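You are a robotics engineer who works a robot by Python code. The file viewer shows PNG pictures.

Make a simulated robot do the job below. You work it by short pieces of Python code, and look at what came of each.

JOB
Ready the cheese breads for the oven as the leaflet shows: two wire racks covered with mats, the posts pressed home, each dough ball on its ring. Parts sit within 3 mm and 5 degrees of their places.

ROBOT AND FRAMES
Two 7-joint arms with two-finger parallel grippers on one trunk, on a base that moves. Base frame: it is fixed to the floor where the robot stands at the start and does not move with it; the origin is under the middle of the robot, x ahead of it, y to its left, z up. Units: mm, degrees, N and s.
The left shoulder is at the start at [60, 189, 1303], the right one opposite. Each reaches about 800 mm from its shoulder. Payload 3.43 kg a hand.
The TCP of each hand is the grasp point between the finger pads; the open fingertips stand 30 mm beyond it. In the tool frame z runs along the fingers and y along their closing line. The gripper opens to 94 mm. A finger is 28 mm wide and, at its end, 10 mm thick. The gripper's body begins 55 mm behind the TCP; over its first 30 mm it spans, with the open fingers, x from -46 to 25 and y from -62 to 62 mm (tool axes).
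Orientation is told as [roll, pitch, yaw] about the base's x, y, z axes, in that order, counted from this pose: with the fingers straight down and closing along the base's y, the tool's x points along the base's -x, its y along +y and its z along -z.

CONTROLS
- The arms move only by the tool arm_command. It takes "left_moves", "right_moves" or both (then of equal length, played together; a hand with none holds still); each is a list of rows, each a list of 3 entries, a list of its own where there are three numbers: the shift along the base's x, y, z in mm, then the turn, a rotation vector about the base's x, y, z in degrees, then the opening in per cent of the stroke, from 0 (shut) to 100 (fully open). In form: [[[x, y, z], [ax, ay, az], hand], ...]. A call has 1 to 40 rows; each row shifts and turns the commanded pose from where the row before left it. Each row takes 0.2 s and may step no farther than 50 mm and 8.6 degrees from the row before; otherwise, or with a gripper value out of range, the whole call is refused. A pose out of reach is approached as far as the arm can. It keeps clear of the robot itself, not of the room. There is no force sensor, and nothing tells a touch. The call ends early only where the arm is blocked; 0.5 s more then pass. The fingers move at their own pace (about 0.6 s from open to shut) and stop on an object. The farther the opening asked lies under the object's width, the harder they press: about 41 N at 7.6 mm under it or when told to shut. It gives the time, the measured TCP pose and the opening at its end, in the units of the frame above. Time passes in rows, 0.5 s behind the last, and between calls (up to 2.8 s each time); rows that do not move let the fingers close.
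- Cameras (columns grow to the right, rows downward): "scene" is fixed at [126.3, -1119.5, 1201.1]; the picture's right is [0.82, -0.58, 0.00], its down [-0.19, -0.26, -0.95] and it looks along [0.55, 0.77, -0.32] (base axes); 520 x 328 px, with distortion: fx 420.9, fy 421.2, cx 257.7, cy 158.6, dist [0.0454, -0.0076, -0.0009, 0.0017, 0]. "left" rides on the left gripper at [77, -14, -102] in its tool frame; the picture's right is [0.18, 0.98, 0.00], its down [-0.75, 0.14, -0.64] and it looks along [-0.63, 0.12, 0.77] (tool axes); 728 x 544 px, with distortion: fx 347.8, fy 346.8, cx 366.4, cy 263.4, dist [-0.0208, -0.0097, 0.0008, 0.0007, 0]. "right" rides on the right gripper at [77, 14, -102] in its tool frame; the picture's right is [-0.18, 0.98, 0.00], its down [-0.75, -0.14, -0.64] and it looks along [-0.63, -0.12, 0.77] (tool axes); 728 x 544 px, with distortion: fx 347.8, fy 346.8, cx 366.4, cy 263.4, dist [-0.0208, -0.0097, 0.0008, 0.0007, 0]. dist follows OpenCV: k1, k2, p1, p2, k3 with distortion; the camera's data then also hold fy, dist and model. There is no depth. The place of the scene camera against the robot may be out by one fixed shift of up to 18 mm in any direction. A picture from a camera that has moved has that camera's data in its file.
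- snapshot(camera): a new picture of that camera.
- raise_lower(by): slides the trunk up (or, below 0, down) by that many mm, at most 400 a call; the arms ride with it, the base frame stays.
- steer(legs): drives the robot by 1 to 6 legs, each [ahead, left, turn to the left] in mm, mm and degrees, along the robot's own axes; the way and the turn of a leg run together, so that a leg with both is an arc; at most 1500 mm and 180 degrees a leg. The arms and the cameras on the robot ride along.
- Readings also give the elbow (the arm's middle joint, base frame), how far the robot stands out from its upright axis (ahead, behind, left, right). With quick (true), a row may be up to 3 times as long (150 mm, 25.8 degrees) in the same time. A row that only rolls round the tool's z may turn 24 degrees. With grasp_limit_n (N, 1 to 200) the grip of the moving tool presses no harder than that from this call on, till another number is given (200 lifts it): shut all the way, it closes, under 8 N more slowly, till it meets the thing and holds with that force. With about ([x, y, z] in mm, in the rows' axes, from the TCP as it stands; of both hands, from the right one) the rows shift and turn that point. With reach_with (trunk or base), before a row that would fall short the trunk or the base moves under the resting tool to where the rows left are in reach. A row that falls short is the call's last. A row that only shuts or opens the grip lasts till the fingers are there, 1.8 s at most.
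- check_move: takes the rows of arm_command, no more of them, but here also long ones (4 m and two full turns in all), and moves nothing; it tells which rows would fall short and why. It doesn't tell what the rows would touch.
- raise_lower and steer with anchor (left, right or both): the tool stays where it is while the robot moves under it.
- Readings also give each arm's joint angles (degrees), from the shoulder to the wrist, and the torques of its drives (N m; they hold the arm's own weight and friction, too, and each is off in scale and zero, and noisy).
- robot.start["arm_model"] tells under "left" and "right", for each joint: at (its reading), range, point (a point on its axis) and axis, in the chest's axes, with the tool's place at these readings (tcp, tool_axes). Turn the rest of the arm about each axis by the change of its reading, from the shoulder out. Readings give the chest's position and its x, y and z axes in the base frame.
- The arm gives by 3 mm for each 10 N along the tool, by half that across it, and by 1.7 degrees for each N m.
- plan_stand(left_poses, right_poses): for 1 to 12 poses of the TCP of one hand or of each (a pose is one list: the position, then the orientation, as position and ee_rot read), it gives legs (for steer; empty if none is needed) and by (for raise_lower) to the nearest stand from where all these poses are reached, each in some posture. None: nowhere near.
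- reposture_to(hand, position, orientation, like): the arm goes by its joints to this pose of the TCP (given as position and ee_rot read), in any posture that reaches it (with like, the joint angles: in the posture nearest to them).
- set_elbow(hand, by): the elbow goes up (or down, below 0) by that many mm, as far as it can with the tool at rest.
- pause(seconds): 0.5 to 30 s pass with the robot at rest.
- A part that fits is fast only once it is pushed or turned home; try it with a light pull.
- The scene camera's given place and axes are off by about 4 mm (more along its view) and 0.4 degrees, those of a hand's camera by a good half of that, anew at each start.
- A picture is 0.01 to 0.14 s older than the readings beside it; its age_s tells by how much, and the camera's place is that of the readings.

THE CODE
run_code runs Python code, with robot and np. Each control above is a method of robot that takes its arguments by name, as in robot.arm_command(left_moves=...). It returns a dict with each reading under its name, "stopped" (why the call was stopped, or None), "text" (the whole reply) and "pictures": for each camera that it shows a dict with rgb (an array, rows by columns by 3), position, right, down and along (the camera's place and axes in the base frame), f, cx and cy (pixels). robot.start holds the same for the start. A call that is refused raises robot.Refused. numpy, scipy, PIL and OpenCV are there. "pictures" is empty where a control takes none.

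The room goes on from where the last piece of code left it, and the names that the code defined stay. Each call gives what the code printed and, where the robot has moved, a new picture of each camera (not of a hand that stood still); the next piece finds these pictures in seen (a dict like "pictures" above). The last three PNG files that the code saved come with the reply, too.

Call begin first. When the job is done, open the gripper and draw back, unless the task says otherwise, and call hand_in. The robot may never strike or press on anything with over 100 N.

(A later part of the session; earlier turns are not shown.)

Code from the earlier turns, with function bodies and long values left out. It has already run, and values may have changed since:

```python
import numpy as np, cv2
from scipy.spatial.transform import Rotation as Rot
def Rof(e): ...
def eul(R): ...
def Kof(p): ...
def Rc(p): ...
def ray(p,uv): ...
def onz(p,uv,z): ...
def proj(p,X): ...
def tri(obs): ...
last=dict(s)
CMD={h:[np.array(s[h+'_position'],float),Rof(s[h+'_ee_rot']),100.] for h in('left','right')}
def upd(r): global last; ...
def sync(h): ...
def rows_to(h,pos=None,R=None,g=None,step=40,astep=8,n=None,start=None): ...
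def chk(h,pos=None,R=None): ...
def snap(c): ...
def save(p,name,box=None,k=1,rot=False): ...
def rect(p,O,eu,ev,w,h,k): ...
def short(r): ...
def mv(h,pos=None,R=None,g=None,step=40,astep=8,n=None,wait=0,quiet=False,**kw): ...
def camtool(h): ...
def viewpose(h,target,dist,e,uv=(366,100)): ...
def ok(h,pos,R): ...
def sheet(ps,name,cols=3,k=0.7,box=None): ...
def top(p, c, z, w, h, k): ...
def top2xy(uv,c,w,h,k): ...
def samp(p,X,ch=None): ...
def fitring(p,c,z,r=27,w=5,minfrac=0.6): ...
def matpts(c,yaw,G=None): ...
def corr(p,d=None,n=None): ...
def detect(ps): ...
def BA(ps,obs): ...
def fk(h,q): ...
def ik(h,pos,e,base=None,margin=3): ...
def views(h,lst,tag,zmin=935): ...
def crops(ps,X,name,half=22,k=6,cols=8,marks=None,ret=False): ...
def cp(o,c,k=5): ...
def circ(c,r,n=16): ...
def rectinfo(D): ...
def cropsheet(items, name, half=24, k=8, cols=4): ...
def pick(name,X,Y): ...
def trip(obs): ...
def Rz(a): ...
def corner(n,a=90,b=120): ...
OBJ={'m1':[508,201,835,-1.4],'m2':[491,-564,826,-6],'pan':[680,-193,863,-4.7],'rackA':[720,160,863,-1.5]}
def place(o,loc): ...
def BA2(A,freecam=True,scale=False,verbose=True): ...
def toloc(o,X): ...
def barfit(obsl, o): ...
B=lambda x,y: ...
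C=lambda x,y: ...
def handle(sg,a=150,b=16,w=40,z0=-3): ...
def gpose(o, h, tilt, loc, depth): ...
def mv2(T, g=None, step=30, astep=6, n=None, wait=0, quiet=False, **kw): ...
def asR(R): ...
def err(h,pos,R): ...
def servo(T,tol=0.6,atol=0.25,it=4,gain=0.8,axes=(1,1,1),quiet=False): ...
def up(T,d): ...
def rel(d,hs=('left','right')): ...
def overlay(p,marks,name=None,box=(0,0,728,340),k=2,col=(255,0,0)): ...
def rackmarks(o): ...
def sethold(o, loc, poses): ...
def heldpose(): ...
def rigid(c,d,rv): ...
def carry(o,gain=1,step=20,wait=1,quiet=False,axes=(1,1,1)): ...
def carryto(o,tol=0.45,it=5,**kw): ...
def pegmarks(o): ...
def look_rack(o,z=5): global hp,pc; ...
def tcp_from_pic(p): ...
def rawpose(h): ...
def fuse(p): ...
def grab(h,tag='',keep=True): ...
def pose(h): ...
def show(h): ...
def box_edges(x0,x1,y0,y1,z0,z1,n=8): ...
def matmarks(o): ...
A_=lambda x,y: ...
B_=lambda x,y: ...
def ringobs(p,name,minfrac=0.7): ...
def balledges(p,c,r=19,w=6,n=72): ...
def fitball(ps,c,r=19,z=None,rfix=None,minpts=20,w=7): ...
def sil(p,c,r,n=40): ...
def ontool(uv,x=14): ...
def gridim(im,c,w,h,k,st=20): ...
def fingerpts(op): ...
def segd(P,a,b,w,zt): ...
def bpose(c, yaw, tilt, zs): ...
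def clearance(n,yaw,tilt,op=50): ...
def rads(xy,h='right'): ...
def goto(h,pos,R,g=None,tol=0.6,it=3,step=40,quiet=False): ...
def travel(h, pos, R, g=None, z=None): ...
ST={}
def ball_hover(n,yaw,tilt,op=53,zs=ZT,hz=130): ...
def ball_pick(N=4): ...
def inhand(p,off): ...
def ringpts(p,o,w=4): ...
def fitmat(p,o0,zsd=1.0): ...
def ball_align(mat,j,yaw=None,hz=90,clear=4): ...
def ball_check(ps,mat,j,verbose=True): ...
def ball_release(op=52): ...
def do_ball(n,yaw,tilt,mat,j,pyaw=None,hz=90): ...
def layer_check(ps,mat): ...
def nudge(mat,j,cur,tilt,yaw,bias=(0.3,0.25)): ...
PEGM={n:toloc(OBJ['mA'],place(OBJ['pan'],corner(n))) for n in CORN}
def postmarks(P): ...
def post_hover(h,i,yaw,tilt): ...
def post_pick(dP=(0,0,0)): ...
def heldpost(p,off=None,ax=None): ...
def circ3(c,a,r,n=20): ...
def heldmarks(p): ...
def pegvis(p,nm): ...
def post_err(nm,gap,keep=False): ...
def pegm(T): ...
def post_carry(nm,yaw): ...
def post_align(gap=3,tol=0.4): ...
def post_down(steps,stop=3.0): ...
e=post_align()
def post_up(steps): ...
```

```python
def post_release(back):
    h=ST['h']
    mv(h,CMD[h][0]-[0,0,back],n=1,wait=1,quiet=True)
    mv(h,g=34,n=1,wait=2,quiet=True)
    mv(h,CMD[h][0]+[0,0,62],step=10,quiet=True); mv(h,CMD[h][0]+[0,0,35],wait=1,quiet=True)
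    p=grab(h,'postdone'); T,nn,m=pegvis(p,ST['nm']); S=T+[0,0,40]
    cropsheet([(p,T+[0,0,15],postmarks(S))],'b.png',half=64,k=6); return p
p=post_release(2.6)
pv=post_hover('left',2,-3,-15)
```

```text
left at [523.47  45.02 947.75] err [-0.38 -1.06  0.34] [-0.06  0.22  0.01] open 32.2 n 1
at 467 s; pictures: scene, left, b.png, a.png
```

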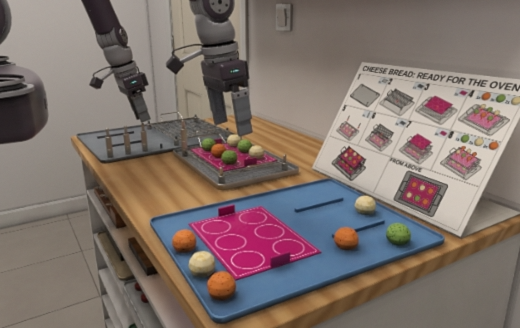

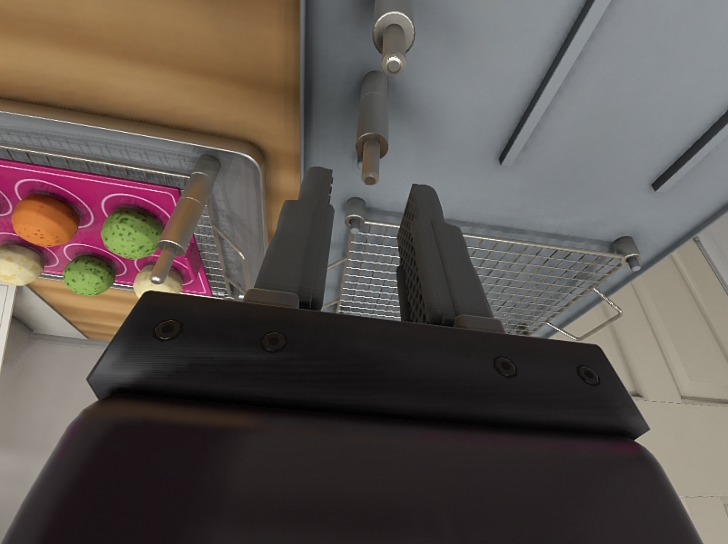

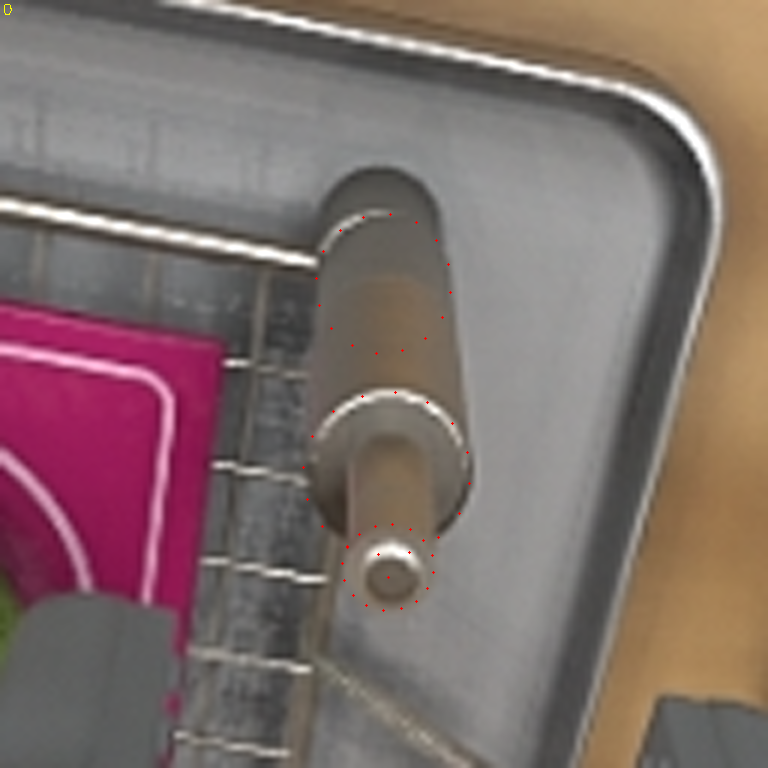

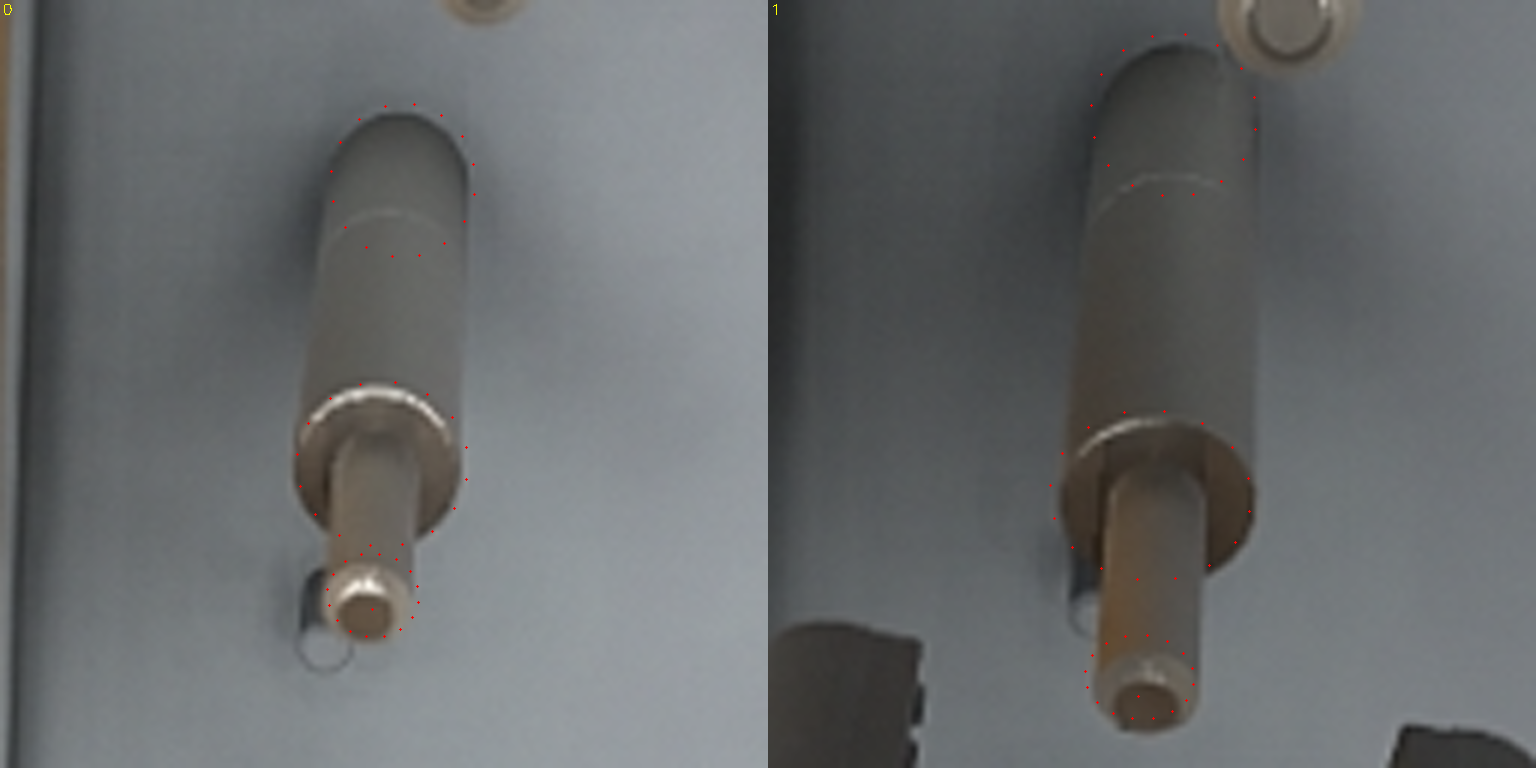

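```python
pp=post_pick([0.8,0,0])
cropsheet([(p,heldpost(p)[0]-[0,0,25],heldmarks(p)) for p in pp],'b.png',half=110,k=2.4,cols=3)
p=post_carry('FL',-6)
```

```text
left at [523.77  43.67 882.23] err [ 0.13  0.29 -0.13] [-0.01 -0.11 -0.2 ] open 32.2 n 3
opening 14.8
rise [-0.84 -1.64 10.4 ]
opening 14.8
[array([-3.7 ,  0.28, -1.37]), array([-4.02, -0.09, -1.25])]
left at [776.96 -80.45 954.19] err [ 0.31 -0.31  0.69] [-0.01 -0.08  0.13] open 14.8 n 2
no rings 3
e [ 0.22 -0.42  0.76] axis [ 0.07 -0.03] rings 3 peg [780.64 -81.11 865.13]
at 483 s; pictures: scene, left, b.png, a.png
```

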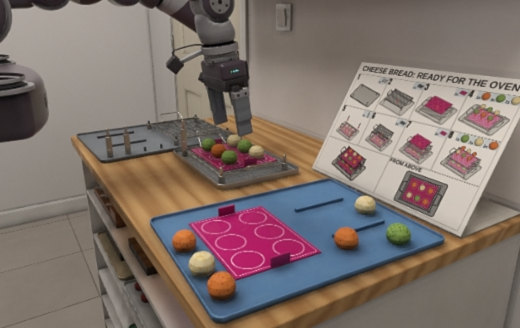

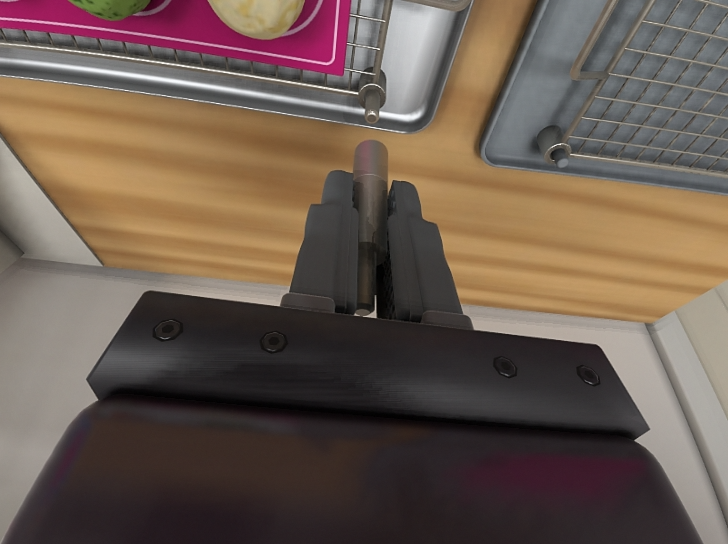

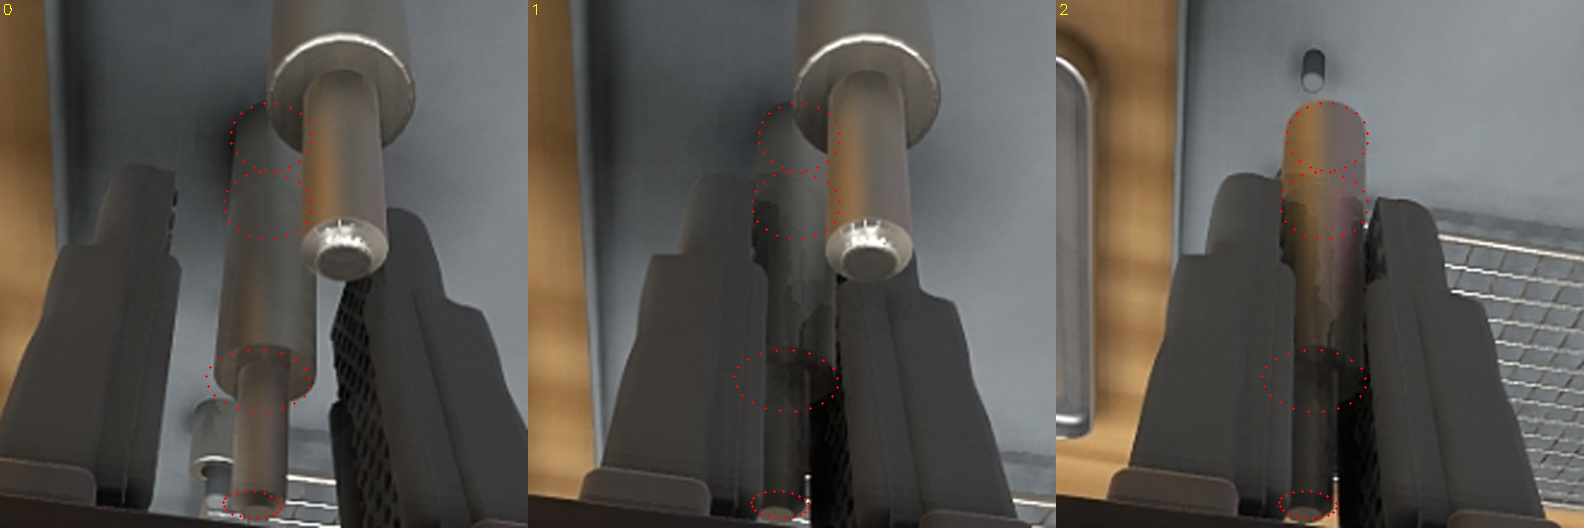

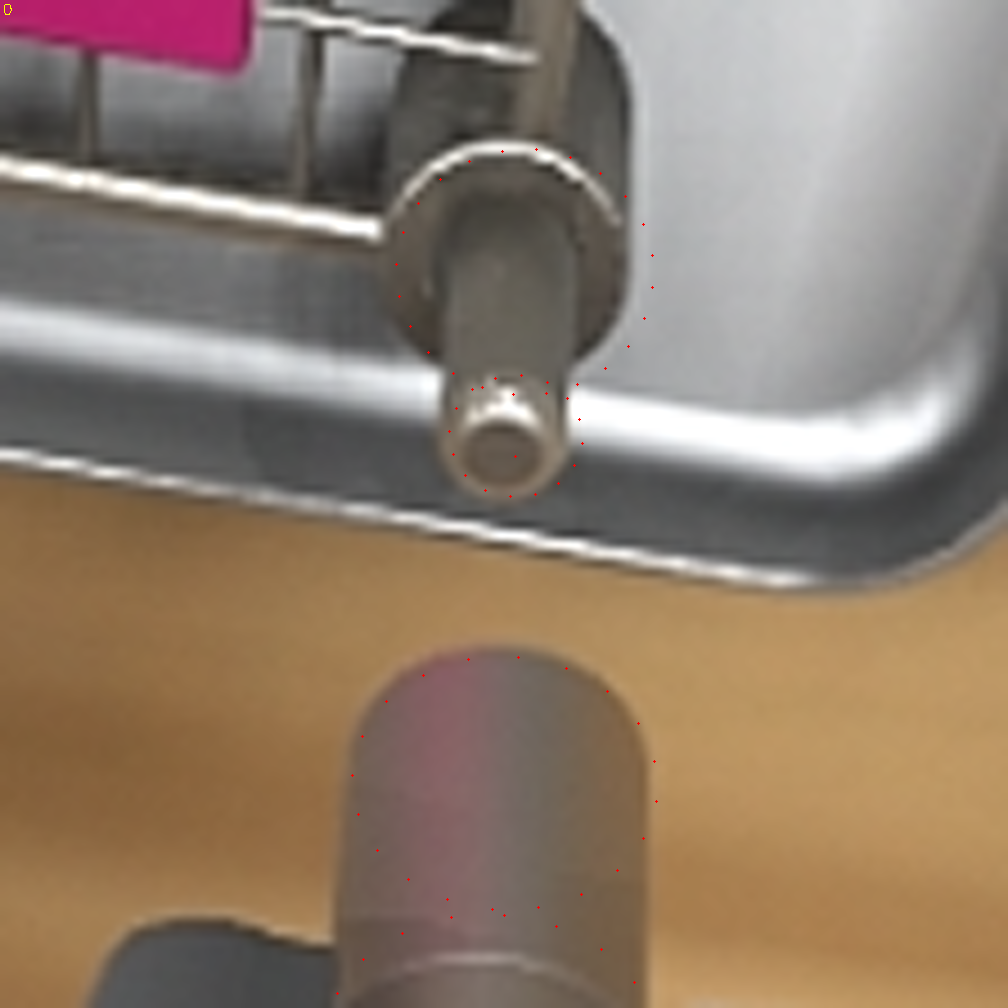

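```python
def pegvis(p,nm):
    m,nn,sd=fitmat(p,OBJ['mA'],zsd=0.7)
    if m is None or nn<90: m=OBJ['mA']
    return place(m,PEGM[nm])+ST.get('dpeg',0),nn,m
ST['dpeg']=np.array([0.3,-0.4,0])
e=post_align(tol=0.5)
if np.linalg.norm(e[:2])<0.9: p=post_down([4,3,3,3,3,3,2,2])
```

```text
e [  0.52  -0.82 -28.24] [ 0.07 -0.03]
 e [-0.72  1.   -0.59] [ 0.09 -0.  ]
 e [ 0.85 -1.87 -1.48] [-0.   -0.15]
 e [-0.39 -0.13 -0.45] [ 0.06 -0.06]
 cmd 4.0 to go 18.8 lag -0.7 xy [-0.47  1.22] [ 0.11 -0.09] [0.41, -22.06, -15.2, -6.98]
 cmd 7.0 to go 14.3 lag -2.2 xy [-1.55  0.32] [ 0.21 -0.12] [0.34, -22.65, -15.37, -7.05]
 cmd 10.0 to go 13.9 lag 0.4 xy [-0.38  0.35] [-0.06 -0.13] [0.1, -21.38, -15.56, -7.25]
 cmd 13.0 to go 9.8 lag -0.7 xy [-1.03 -0.39] [ 0.05 -0.15] [0.0, -22.28, -15.15, -6.86]
 cmd 16.0 to go 6.9 lag -0.6 xy [-0.56  0.98] [ 0.04 -0.05] [-0.37, -21.58, -15.45, -7.26]
 cmd 19.0 to go 3.3 lag -1.1 xy [-0.21  1.45] [-0.03 -0.05] [-0.08, -21.98, -14.76, -6.24]
 cmd 21.0 to go 0.8 lag -1.7 xy [0.37 0.44] [ 0.01 -0.21] [-0.25, -21.32, -14.8, -6.91]
 cmd 23.0 to go -0.4 lag -0.9 xy [-0.89 -0.52] [-0.06 -0.05] [0.34, -20.7, -13.67, -5.72]
at 490 s; pictures: scene, left, a.png
```

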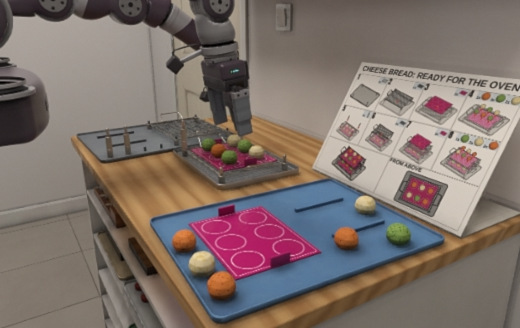

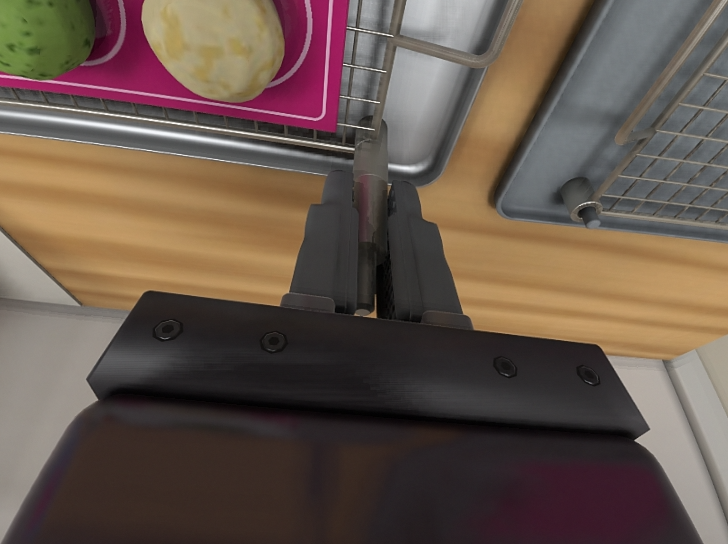

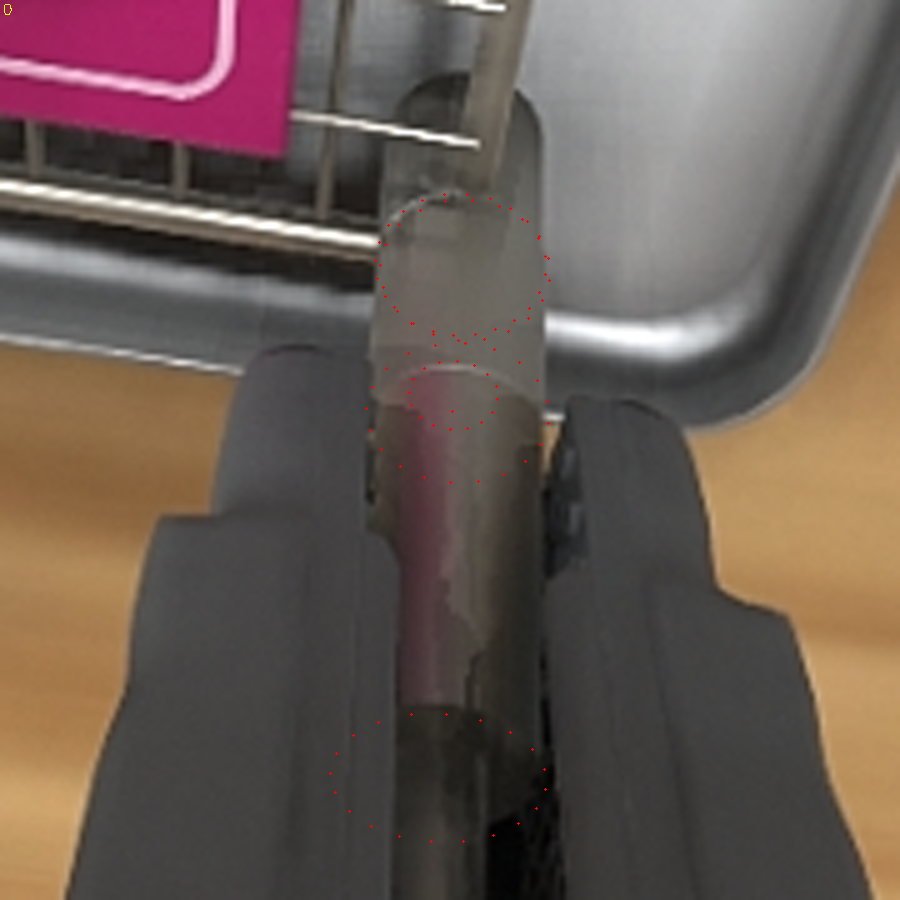

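```python
def post_press(n=6,pull=2.7):
    h=ST['h']; R=ST['R2']; C=R@np.diag([.15,.15,.3])@R.T; d=C@[0,0,-1.]; d/=-d[2]
    c0=CMD[h][0].copy(); z0=post_err(ST['nm'],-20)[0][2]
    for i in range(n):
        mv(h,c0+d*1.5*(i+1),n=1,wait=1,quiet=True); e,a,p,T,nn=post_err(ST['nm'],-20)
        print(f' press {1.5*(i+1):.1f} height {-e[2]:.1f}',e[:2],last[h+'_joint torques'][:4])
    adv=max(0,e[2]-z0); pA=p
    mv(h,c0+d*adv,step=3,wait=1,quiet=True); e,a,pB,T,nn=post_err(ST['nm'],-20); print(f' neutral height {-e[2]:.1f}',last[h+'_joint torques'][:4])
    mv(h,c0+d*(adv-pull),n=2,wait=2,quiet=True); e,a,pC,T,nn=post_err(ST['nm'],-20); print(f' pull height {-e[2]:.1f}',last[h+'_joint torques'][:4])
    g=lambda p:cv2.cvtColor(p['rgb'][10:130,150:620],cv2.COLOR_RGB2GRAY).astype('f4')
    print(' picture shift press->pull (px)',cv2.phaseCorrelate(g(pA),g(pC))[0])
    mv(h,c0+d*adv,n=1,wait=1,quiet=True)
    cropsheet([(q,T+[0,0,5],[]) for q in(pA,pC)],'a.png',half=75,k=5)
post_press()
```

```text
press 1.5 height -0.3 [-1.12 -0.85] [-1.1, -19.28, -13.34, -5.83]
 press 3.0 height -0.3 [-1.17 -0.76] [-0.79, -18.48, -12.36, -5.3]
 press 4.5 height -0.3 [-1.12 -0.84] [-0.77, -15.7, -10.92, -4.72]
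 press 6.0 height -0.3 [-1.2  -0.75] [-0.9, -15.07, -9.48, -3.62]
 press 7.5 height -0.2 [-1.12 -0.78] [-1.58, -11.76, -7.9, -3.37]
 press 9.0 height -0.3 [-1.18 -0.8 ] [-1.83, -11.15, -7.29, -2.85]
 neutral height -0.3 [-1.69, -19.8, -12.92, -5.52]
 pull height -0.3 [-1.64, -22.72, -16.42, -7.69]
 picture shift press->pull (px) (0.009131125846948862, 0.0027502533356909)
at 495 s; pictures: scene, a.png
```

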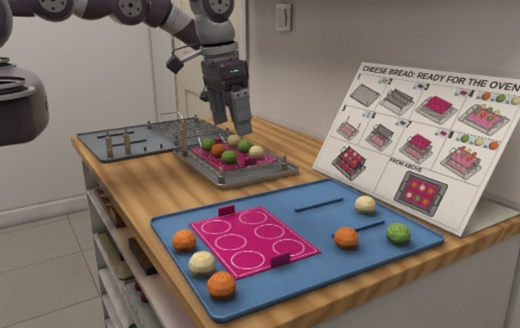

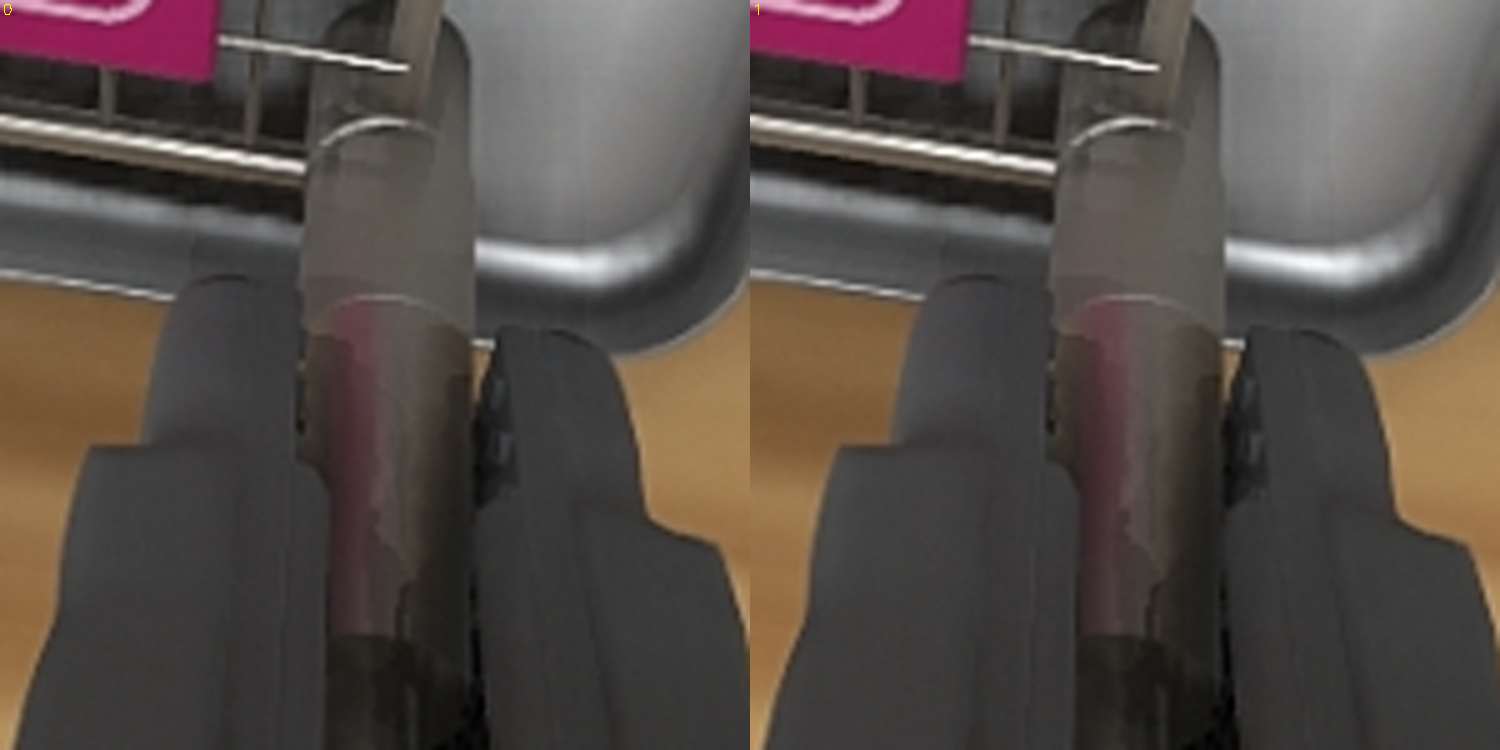

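```python
def pulltest(d):
    h=ST['h']; c0=CMD[h][0].copy(); pA=grab(h,keep=False)
    mv(h,c0+[0,0,d],n=2,wait=2,quiet=True); pC=grab(h,keep=False)
    g=lambda p:cv2.cvtColor(p['rgb'][10:130,150:620],cv2.COLOR_RGB2GRAY).astype('f4')
    sh=cv2.phaseCorrelate(g(pA),g(pC))[0]; print('pull',d,'shift px',np.round(sh,2),last[h+'_joint torques'][:4])
    mv(h,c0,n=2,wait=1,quiet=True); return np.hypot(*sh)
if pulltest(4.2)<0.4:
    p=post_release(-0.8)
    mv('left',CMD['left'][0]+[0,0,30],quiet=True)
    travel('left',[560,260,1040],[0,-8,10])
    pv=post_hover('right',1,45,-15)
```

```text
pull 4.2 shift px [ 1.74 -5.52] [-0.15, -22.01, -14.79, -6.55]
at 497 s; pictures: scene
```

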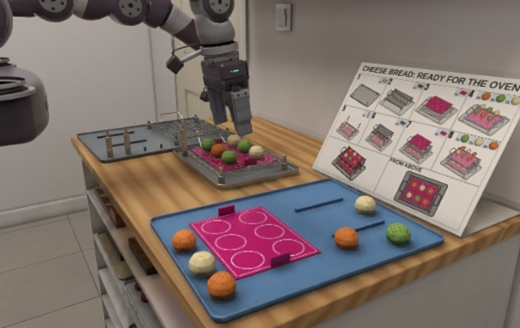

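```python
h='left'
gg=lambda p:cv2.cvtColor(p['rgb'][10:130,150:620],cv2.COLOR_RGB2GRAY).astype('f4')
ref=grab(h,keep=False); c0=CMD[h][0].copy()
R=ST['R2']; Cm=R@np.diag([.15,.15,.3])@R.T; dd=Cm@[0,0,-1.]; dd/=-dd[2]
def logat(zs):
    for z in zs:
        mv(h,c0-dd*z,n=1,wait=1,quiet=True); p=grab(h,keep=False)
        print(f'{z:5.1f}',np.round(cv2.phaseCorrelate(gg(ref),gg(p))[0],2),last[h+'_joint torques'][:4])
print('no press, pull:'); logat([0,0.7,1.4,2.1,2.8,3.5,4.2])
print('down again:'); logat([3,2,1,0,-1,-2,-3,-4,-5,-6,-8,-10,-12])
```

```text
no press, pull:
  0.0 [ 0.01 -0.01] [-0.49, -21.13, -14.48, -6.34]
  0.7 [-0.31  0.49] [0.11, -21.93, -14.82, -6.17]
  1.4 [-0.61  0.44] [-0.2, -21.73, -15.29, -6.88]
  2.1 [ 0.38 -1.8 ] [-0.35, -21.7, -15.43, -7.31]
  2.8 [ 0.16 -2.38] [0.13, -21.89, -15.26, -6.66]
  3.5 [ 0.13 -2.38] [-0.11, -21.55, -14.72, -6.41]
  4.2 [ 0.79 -4.45] [-0.21, -21.9, -15.3, -6.86]
down again:
  3.0 [-0.02 -2.46] [-0.12, -20.64, -14.58, -6.59]
  2.0 [-0.04 -0.84] [-0.2, -21.53, -14.65, -6.65]
  1.0 [ 0.15 -0.66] [-0.41, -21.27, -15.23, -7.01]
  0.0 [-0.1   0.23] [-0.51, -21.19, -14.78, -6.77]
 -1.0 [-0.11  0.25] [-0.72, -19.71, -14.15, -6.67]
 -2.0 [-0.12  0.26] [-0.64, -18.67, -13.38, -6.12]
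 -3.0 [-0.1   0.27] [-0.8, -17.81, -12.64, -5.66]
 -4.0 [-0.12  0.27] [-0.83, -16.75, -11.77, -5.2]
 -5.0 [-0.11  0.28] [-0.87, -15.69, -10.88, -4.61]
 -6.0 [-0.11  0.29] [-0.98, -14.48, -9.81, -4.02]
 -8.0 [-0.1   0.32] [-1.07, -12.06, -7.78, -2.86]
-10.0 [-0.11  0.21] [-0.25, -10.08, -6.21, -2.04]
-12.0 [ 0.07 -0.25] [-0.57, -9.43, -5.07, -1.92]
at 507 s; pictures: scene
```

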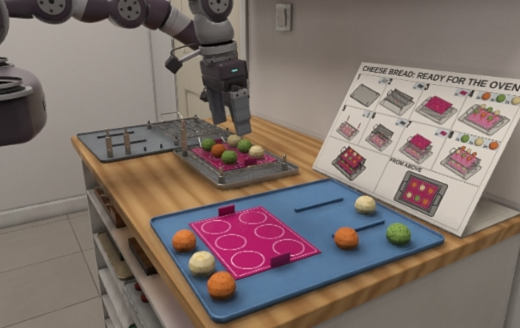

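```python
pA=grab(h,keep=False)
logat([-8,-4,-1,0,0.7,1.4,2.1,2.8])
pC=grab(h,keep=False)
T=place(OBJ['mA'],PEGM['FL'])
cropsheet([(q,T+[0,0,5],[]) for q in(ref,pA,pC)],'a.png',half=65,k=4,cols=3)
```

```text
-8.0 [-0.01 -0.5 ] [-0.97, -12.4, -7.65, -2.8]
 -4.0 [-0.04 -0.52] [-0.32, -16.94, -10.78, -4.43]
 -1.0 [ 0.04 -0.46] [-0.08, -19.7, -12.44, -4.99]
  0.0 [-0.21  0.02] [0.0, -20.65, -13.32, -5.28]
  0.7 [-0.41  0.18] [0.11, -20.24, -13.51, -5.55]
  1.4 [-1.03  0.28] [-0.11, -21.82, -14.58, -6.09]
  2.1 [-0.49 -1.64] [0.35, -21.78, -14.95, -6.54]
  2.8 [-0.5  -1.65] [0.27, -21.64, -14.57, -6.3]
at 512 s; pictures: scene, a.png
```

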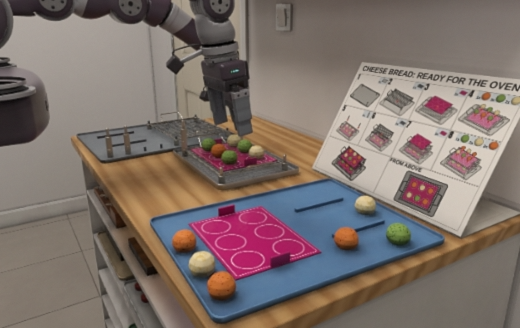

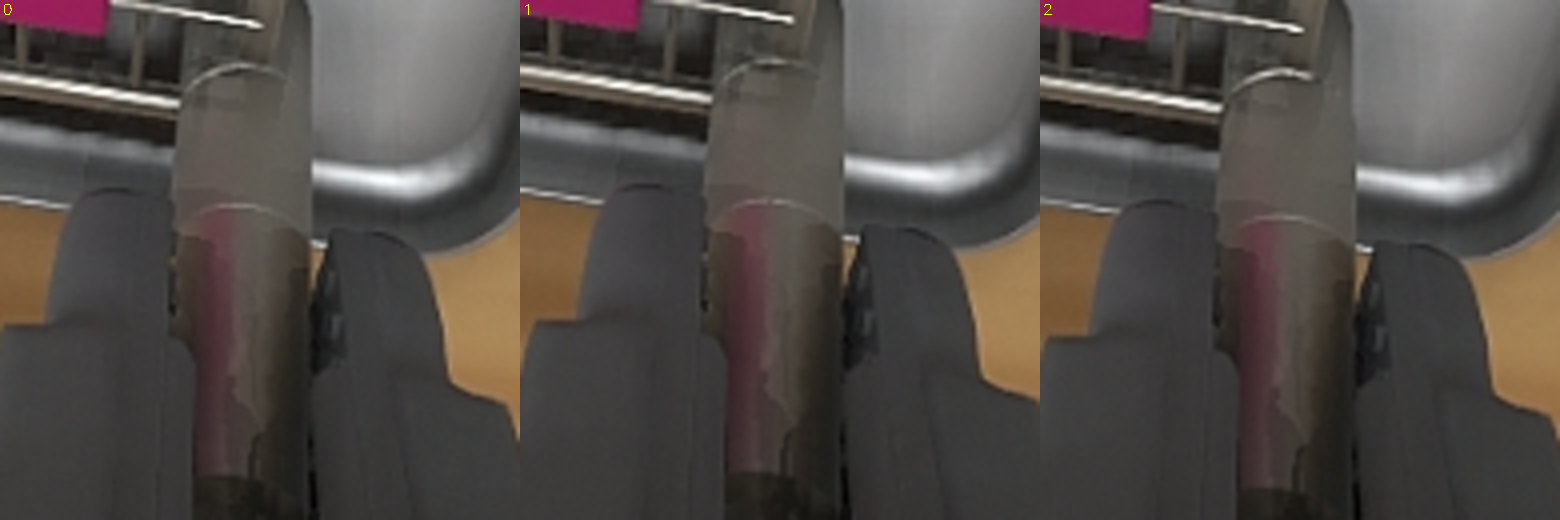

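```python
mv(h,c0+[0,0,26],step=5,wait=2,quiet=True)
e=post_align(gap=4,tol=0.5)
p=post_down([6,5,5,4])
c1=CMD[h][0].copy(); print(c1-c0)
e,a,p,T,nn=post_err('FL',-20); print(e,np.degrees(a[:2]))
c0=np.array([c1[0],c1[1],c0[2]])
logat([2,1,0.3,-0.4,-1.1,-1.8,-2.5,-3.5,-5,-7,-9])
```

```text
e [ 0.18  0.55 -0.12] [ 0.14 -0.06]
 e [ 0.22  0.36 -1.44] [ 0.07 -0.02]
 cmd 6.0 to go 18.2 lag -1.3 xy [-0.35  0.  ] [ 0.04 -0.04] [0.3, -21.94, -15.74, -7.51]
 cmd 11.0 to go 14.3 lag -0.2 xy [-1.21  0.28] [ 0.05 -0.06] [0.09, -21.91, -15.59, -7.24]
 cmd 16.0 to go 8.8 lag -0.7 xy [-1.28  0.1 ] [ 0.11 -0.06] [0.62, -22.12, -15.65, -7.25]
 cmd 20.0 to go 5.6 lag 0.2 xy [-1.3  0.1] [0.06 0.13] [1.06, -21.56, -15.44, -7.29]
[0.18 0.55 5.88]
[-1.3   0.1  -5.64] [0.06 0.13]
  2.0 [-0.62 -1.32] [0.75, -21.77, -14.8, -6.56]
  1.0 [-0.93  0.3 ] [0.0, -20.95, -15.31, -7.07]
  0.3 [-0.89  0.24] [-0.12, -21.61, -15.27, -6.97]
 -0.4 [-1.22  0.12] [-0.98, -20.33, -13.6, -6.36]
 -1.1 [-1.13 -0.57] [-0.21, -19.46, -13.67, -6.08]
 -1.8 [-1.13 -0.55] [-0.53, -19.05, -13.69, -6.23]
 -2.5 [-1.13 -0.54] [-0.62, -18.05, -12.88, -5.84]
 -3.5 [-1.12 -0.55] [-0.65, -17.05, -12.16, -5.46]
 -5.0 [-1.14 -0.61] [0.39, -16.61, -11.46, -5.14]
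 -7.0 [-1.15 -0.59] [0.58, -13.76, -9.46, -3.94]
 -9.0 [-1.16 -0.55] [0.36, -11.37, -7.43, -2.89]
at 523 s; pictures: scene, a.png
```

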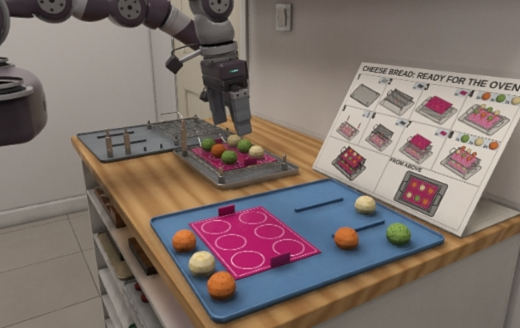

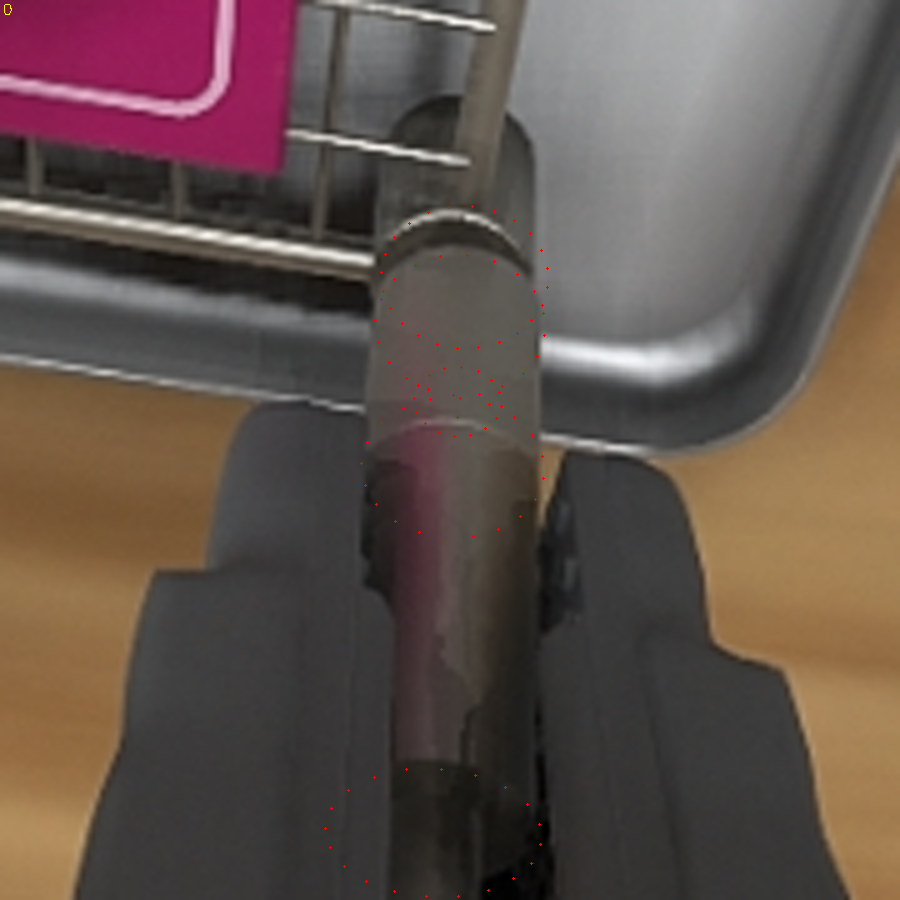

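```python
logat([-6,-3,-1,0,0.5,1.0,1.5,2.0])
```

```text
-6.0 [-1.16 -0.6 ] [0.34, -13.76, -9.5, -4.3]
 -3.0 [-1.15 -0.59] [-0.5, -17.69, -11.65, -5.31]
 -1.0 [-1.18 -0.58] [0.98, -19.42, -13.03, -5.79]
  0.0 [-1.11 -0.54] [0.44, -19.86, -12.55, -5.0]
  0.5 [-1.13 -0.5 ] [0.24, -20.68, -13.23, -5.34]
  1.0 [-1.12 -0.49] [0.23, -20.16, -13.45, -5.47]
  1.5 [-1.13 -0.51] [0.32, -21.74, -14.42, -6.1]
  2.0 [-1.13 -0.48] [0.29, -21.44, -14.63, -6.2]
at 527 s; pictures: scene
```

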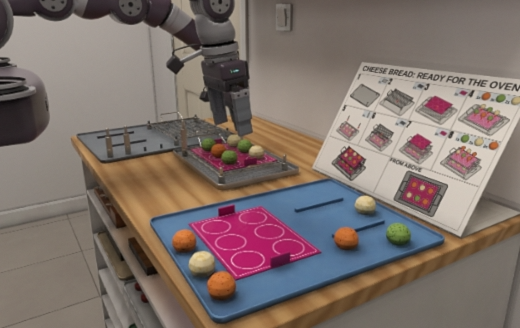

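```python
for z in np.arange(2.5,6.6,0.5):
    mv(h,c0-dd*z,n=1,wait=1,quiet=True); p=grab(h,keep=False); sh=np.array(cv2.phaseCorrelate(gg(ref),gg(p))[0])
    print(f'{z:5.1f}',np.round(sh,2),last[h+'_joint torques'][:4])
    if np.linalg.norm(sh-[-1.13,-0.5])>0.6: break
zlast=z
```

```text
2.5 [-1.11 -0.53] [0.28, -23.25, -15.37, -6.5]
  3.0 [-1.12 -0.49] [0.37, -22.87, -15.81, -6.87]
  3.5 [-1.18 -0.5 ] [0.33, -24.61, -18.34, -8.83]
  4.0 [-0.18 -4.44] [0.48, -21.62, -15.42, -7.22]
at 529 s; pictures: scene, left
```

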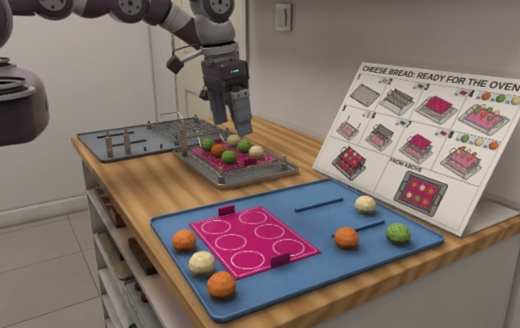

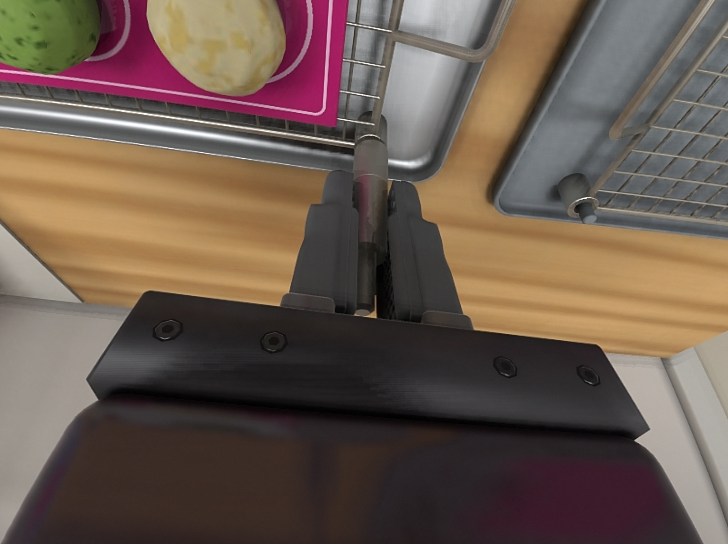

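```python
mv(h,c0+[0,0,27],step=5,wait=2,quiet=True)
mv(h,c0+[0,0,18],step=3,wait=1,quiet=True); print(post_err('FL',-20)[0])
mv(h,c0+[0,0,4],step=3,wait=1,quiet=True); print(post_err('FL',-20)[0])
logat([2,1,0,-1,-2,-3,-5,-8,-4,-1,0.5,1.5,2.2,2.7])
```

```text
[  0.26   0.25 -16.83]
[-0.79  0.04 -2.37]
  2.0 [-0.94 -1.56] [0.59, -21.1, -15.23, -7.11]
  1.0 [-1.1  0.7] [0.07, -21.76, -15.37, -7.28]
  0.0 [-0.73  0.65] [-0.47, -21.22, -14.98, -6.9]
 -1.0 [-0.83  0.25] [0.58, -19.9, -14.55, -6.91]
 -2.0 [-0.83  0.32] [-0.14, -18.7, -13.35, -6.1]
 -3.0 [-0.74  0.16] [0.44, -17.86, -13.05, -6.15]
 -5.0 [-0.93  0.12] [0.43, -16.27, -11.07, -4.64]
 -8.0 [-0.92  0.06] [0.5, -12.44, -7.97, -3.07]
 -4.0 [-1.04 -0.29] [0.3, -17.65, -11.65, -5.09]
 -1.0 [-1.18 -0.38] [0.21, -19.88, -13.17, -5.72]
  0.5 [-1.18 -0.34] [0.29, -20.69, -13.28, -5.38]
  1.5 [-1.17 -0.33] [0.31, -21.98, -14.53, -6.09]
  2.2 [-1.19 -0.35] [0.43, -23.38, -15.47, -6.56]
  2.7 [-1.18 -0.31] [0.36, -22.92, -15.85, -6.93]
at 540 s; pictures: scene, left
```

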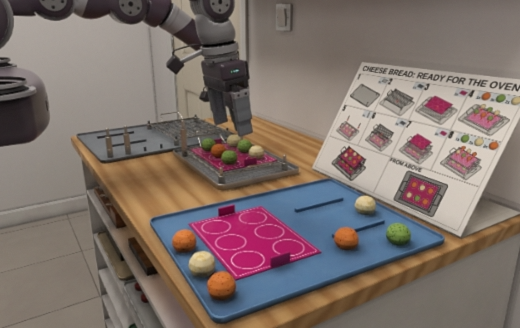

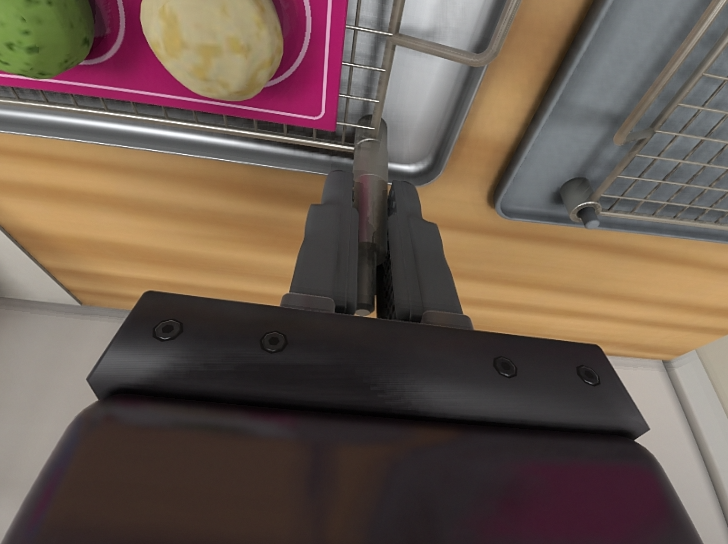

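```python
logat([1.2])
p=post_release(0)
mv('left',CMD['left'][0]+[0,0,30],quiet=True)
travel('left',[560,260,1040],[0,-8,10])
pv=post_hover('right',1,45,-15)
```

```text
1.2 [-1.15 -0.33] [-0.47, -22.2, -15.92, -7.11]
right at [473.74  43.03 948.95] err [ 0.56  0.07 -0.86] [-0.2   0.17  0.17] open 31.7 n 1
at 556 s; pictures: scene, right, left, b.png, a.png
```

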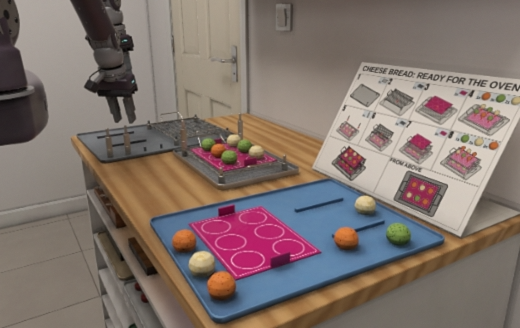

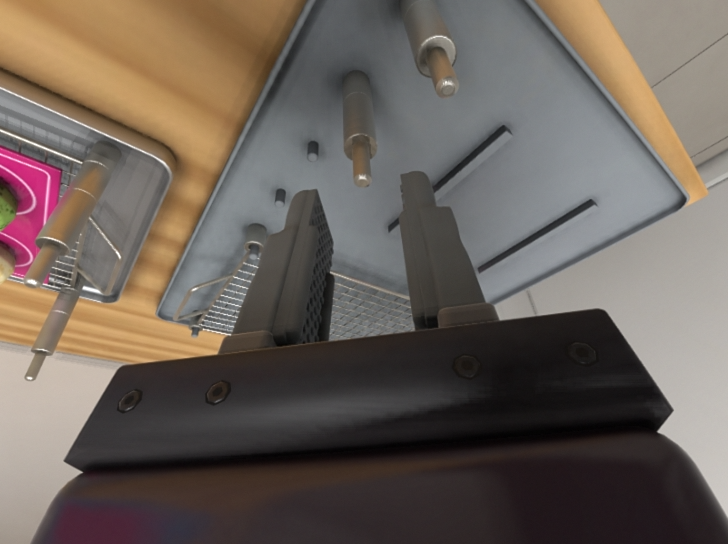

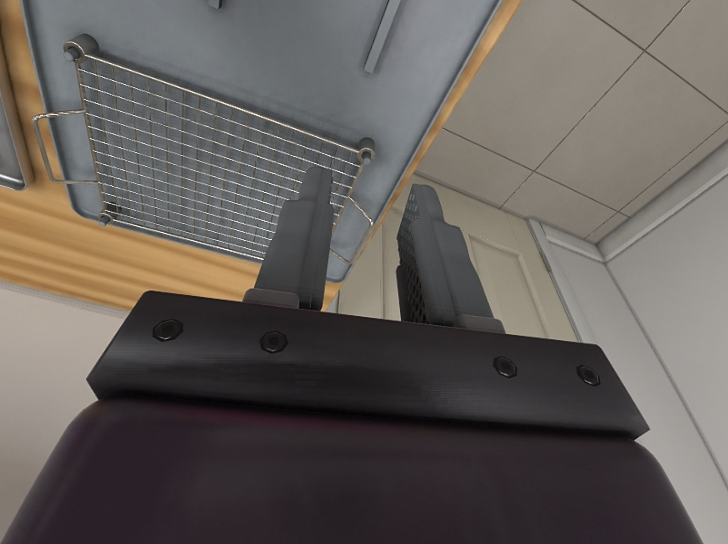

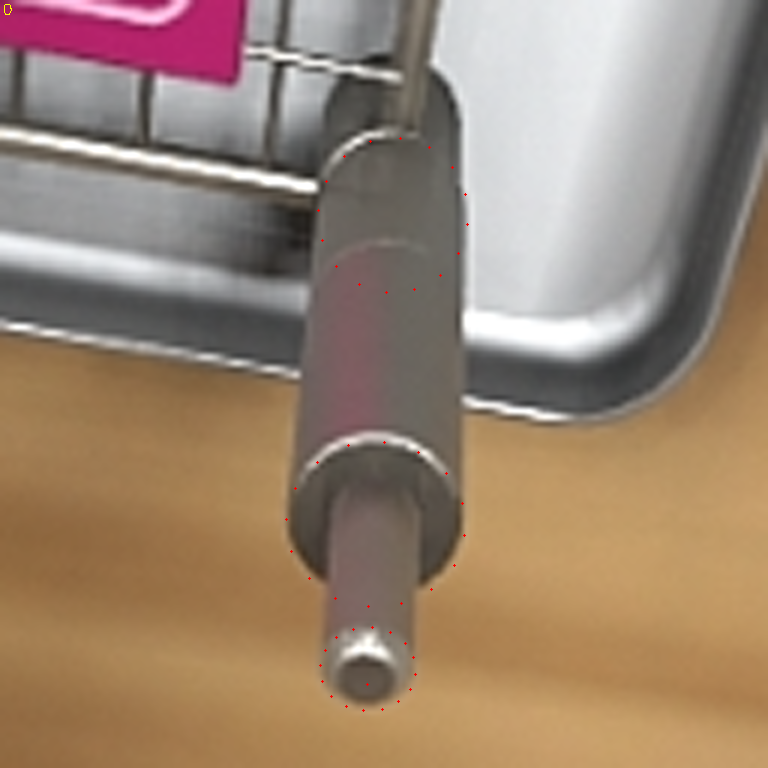

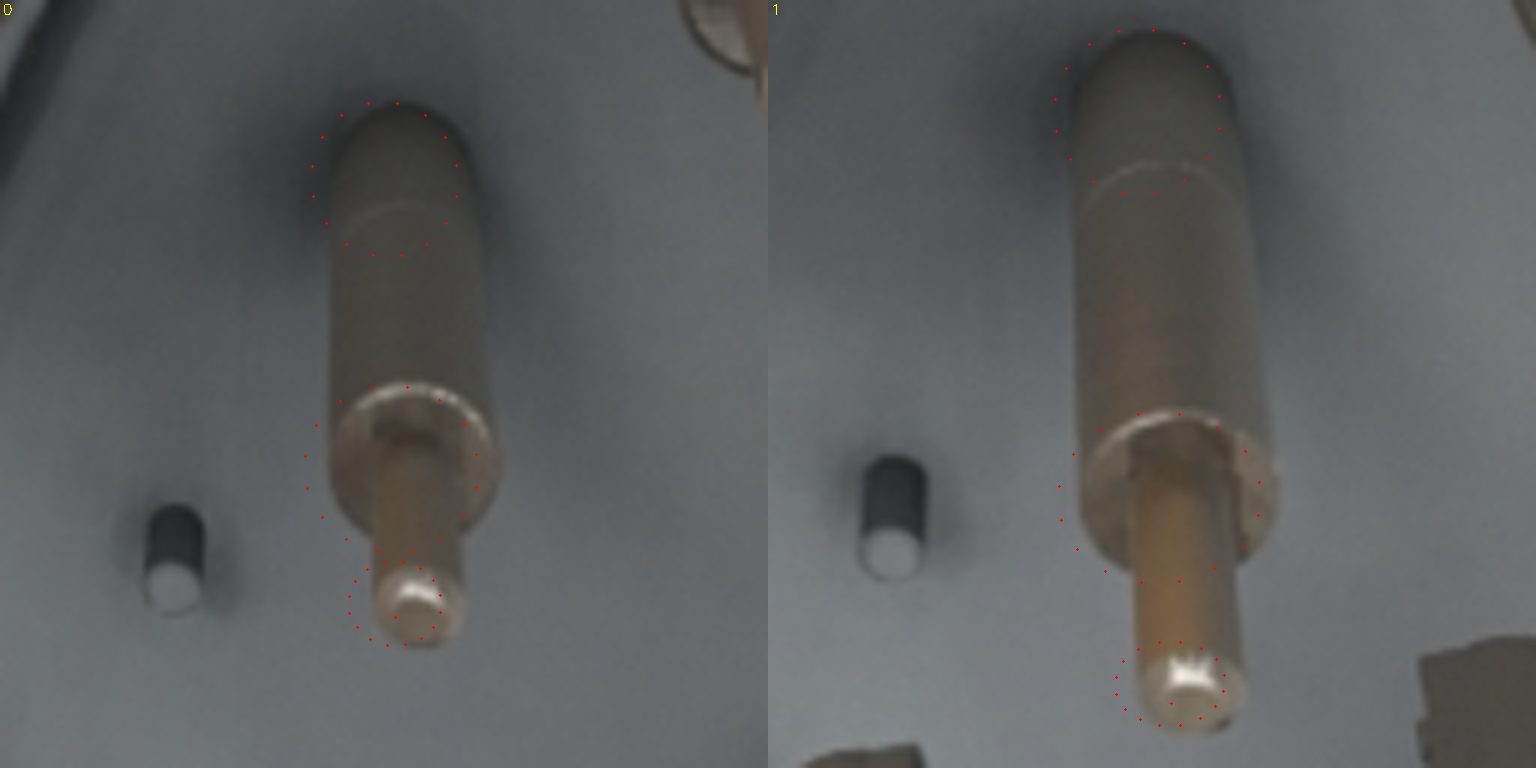

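```python
pp=post_pick([-1.3,1.3,0])
ST['off'][1]=0.5
cropsheet([(p,heldpost(p)[0]-[0,0,25],heldmarks(p)) for p in pp],'b.png',half=110,k=2.4,cols=3)
mv('right',CMD['right'][0]+[0,0,22],quiet=True)
travel('right',[560,-260,CMD['right'][0][2]],[0,-15,15])
p=post_carry('FR',5)
```

```text
right at [473.58  43.57 882.75] err [-0.58  0.83 -0.66] [ 0.11 -0.16 -0.32] open 31.7 n 3
opening 15.0
rise [0.79 0.52 9.42]
opening 15.0
[array([-3.63,  0.98, -0.85]), array([-4.97,  0.59, -0.43])]
right at [ 756.94 -321.15  955.01] err [-0.31  0.04  0.39] [0.15 0.21 0.23] open 15.0 n 2
e [-0.15  0.03  0.38] axis [-0.21  0.12] rings 34 peg [ 760.55 -320.27  865.13]
at 574 s; pictures: scene, right, b.png, a.png
```

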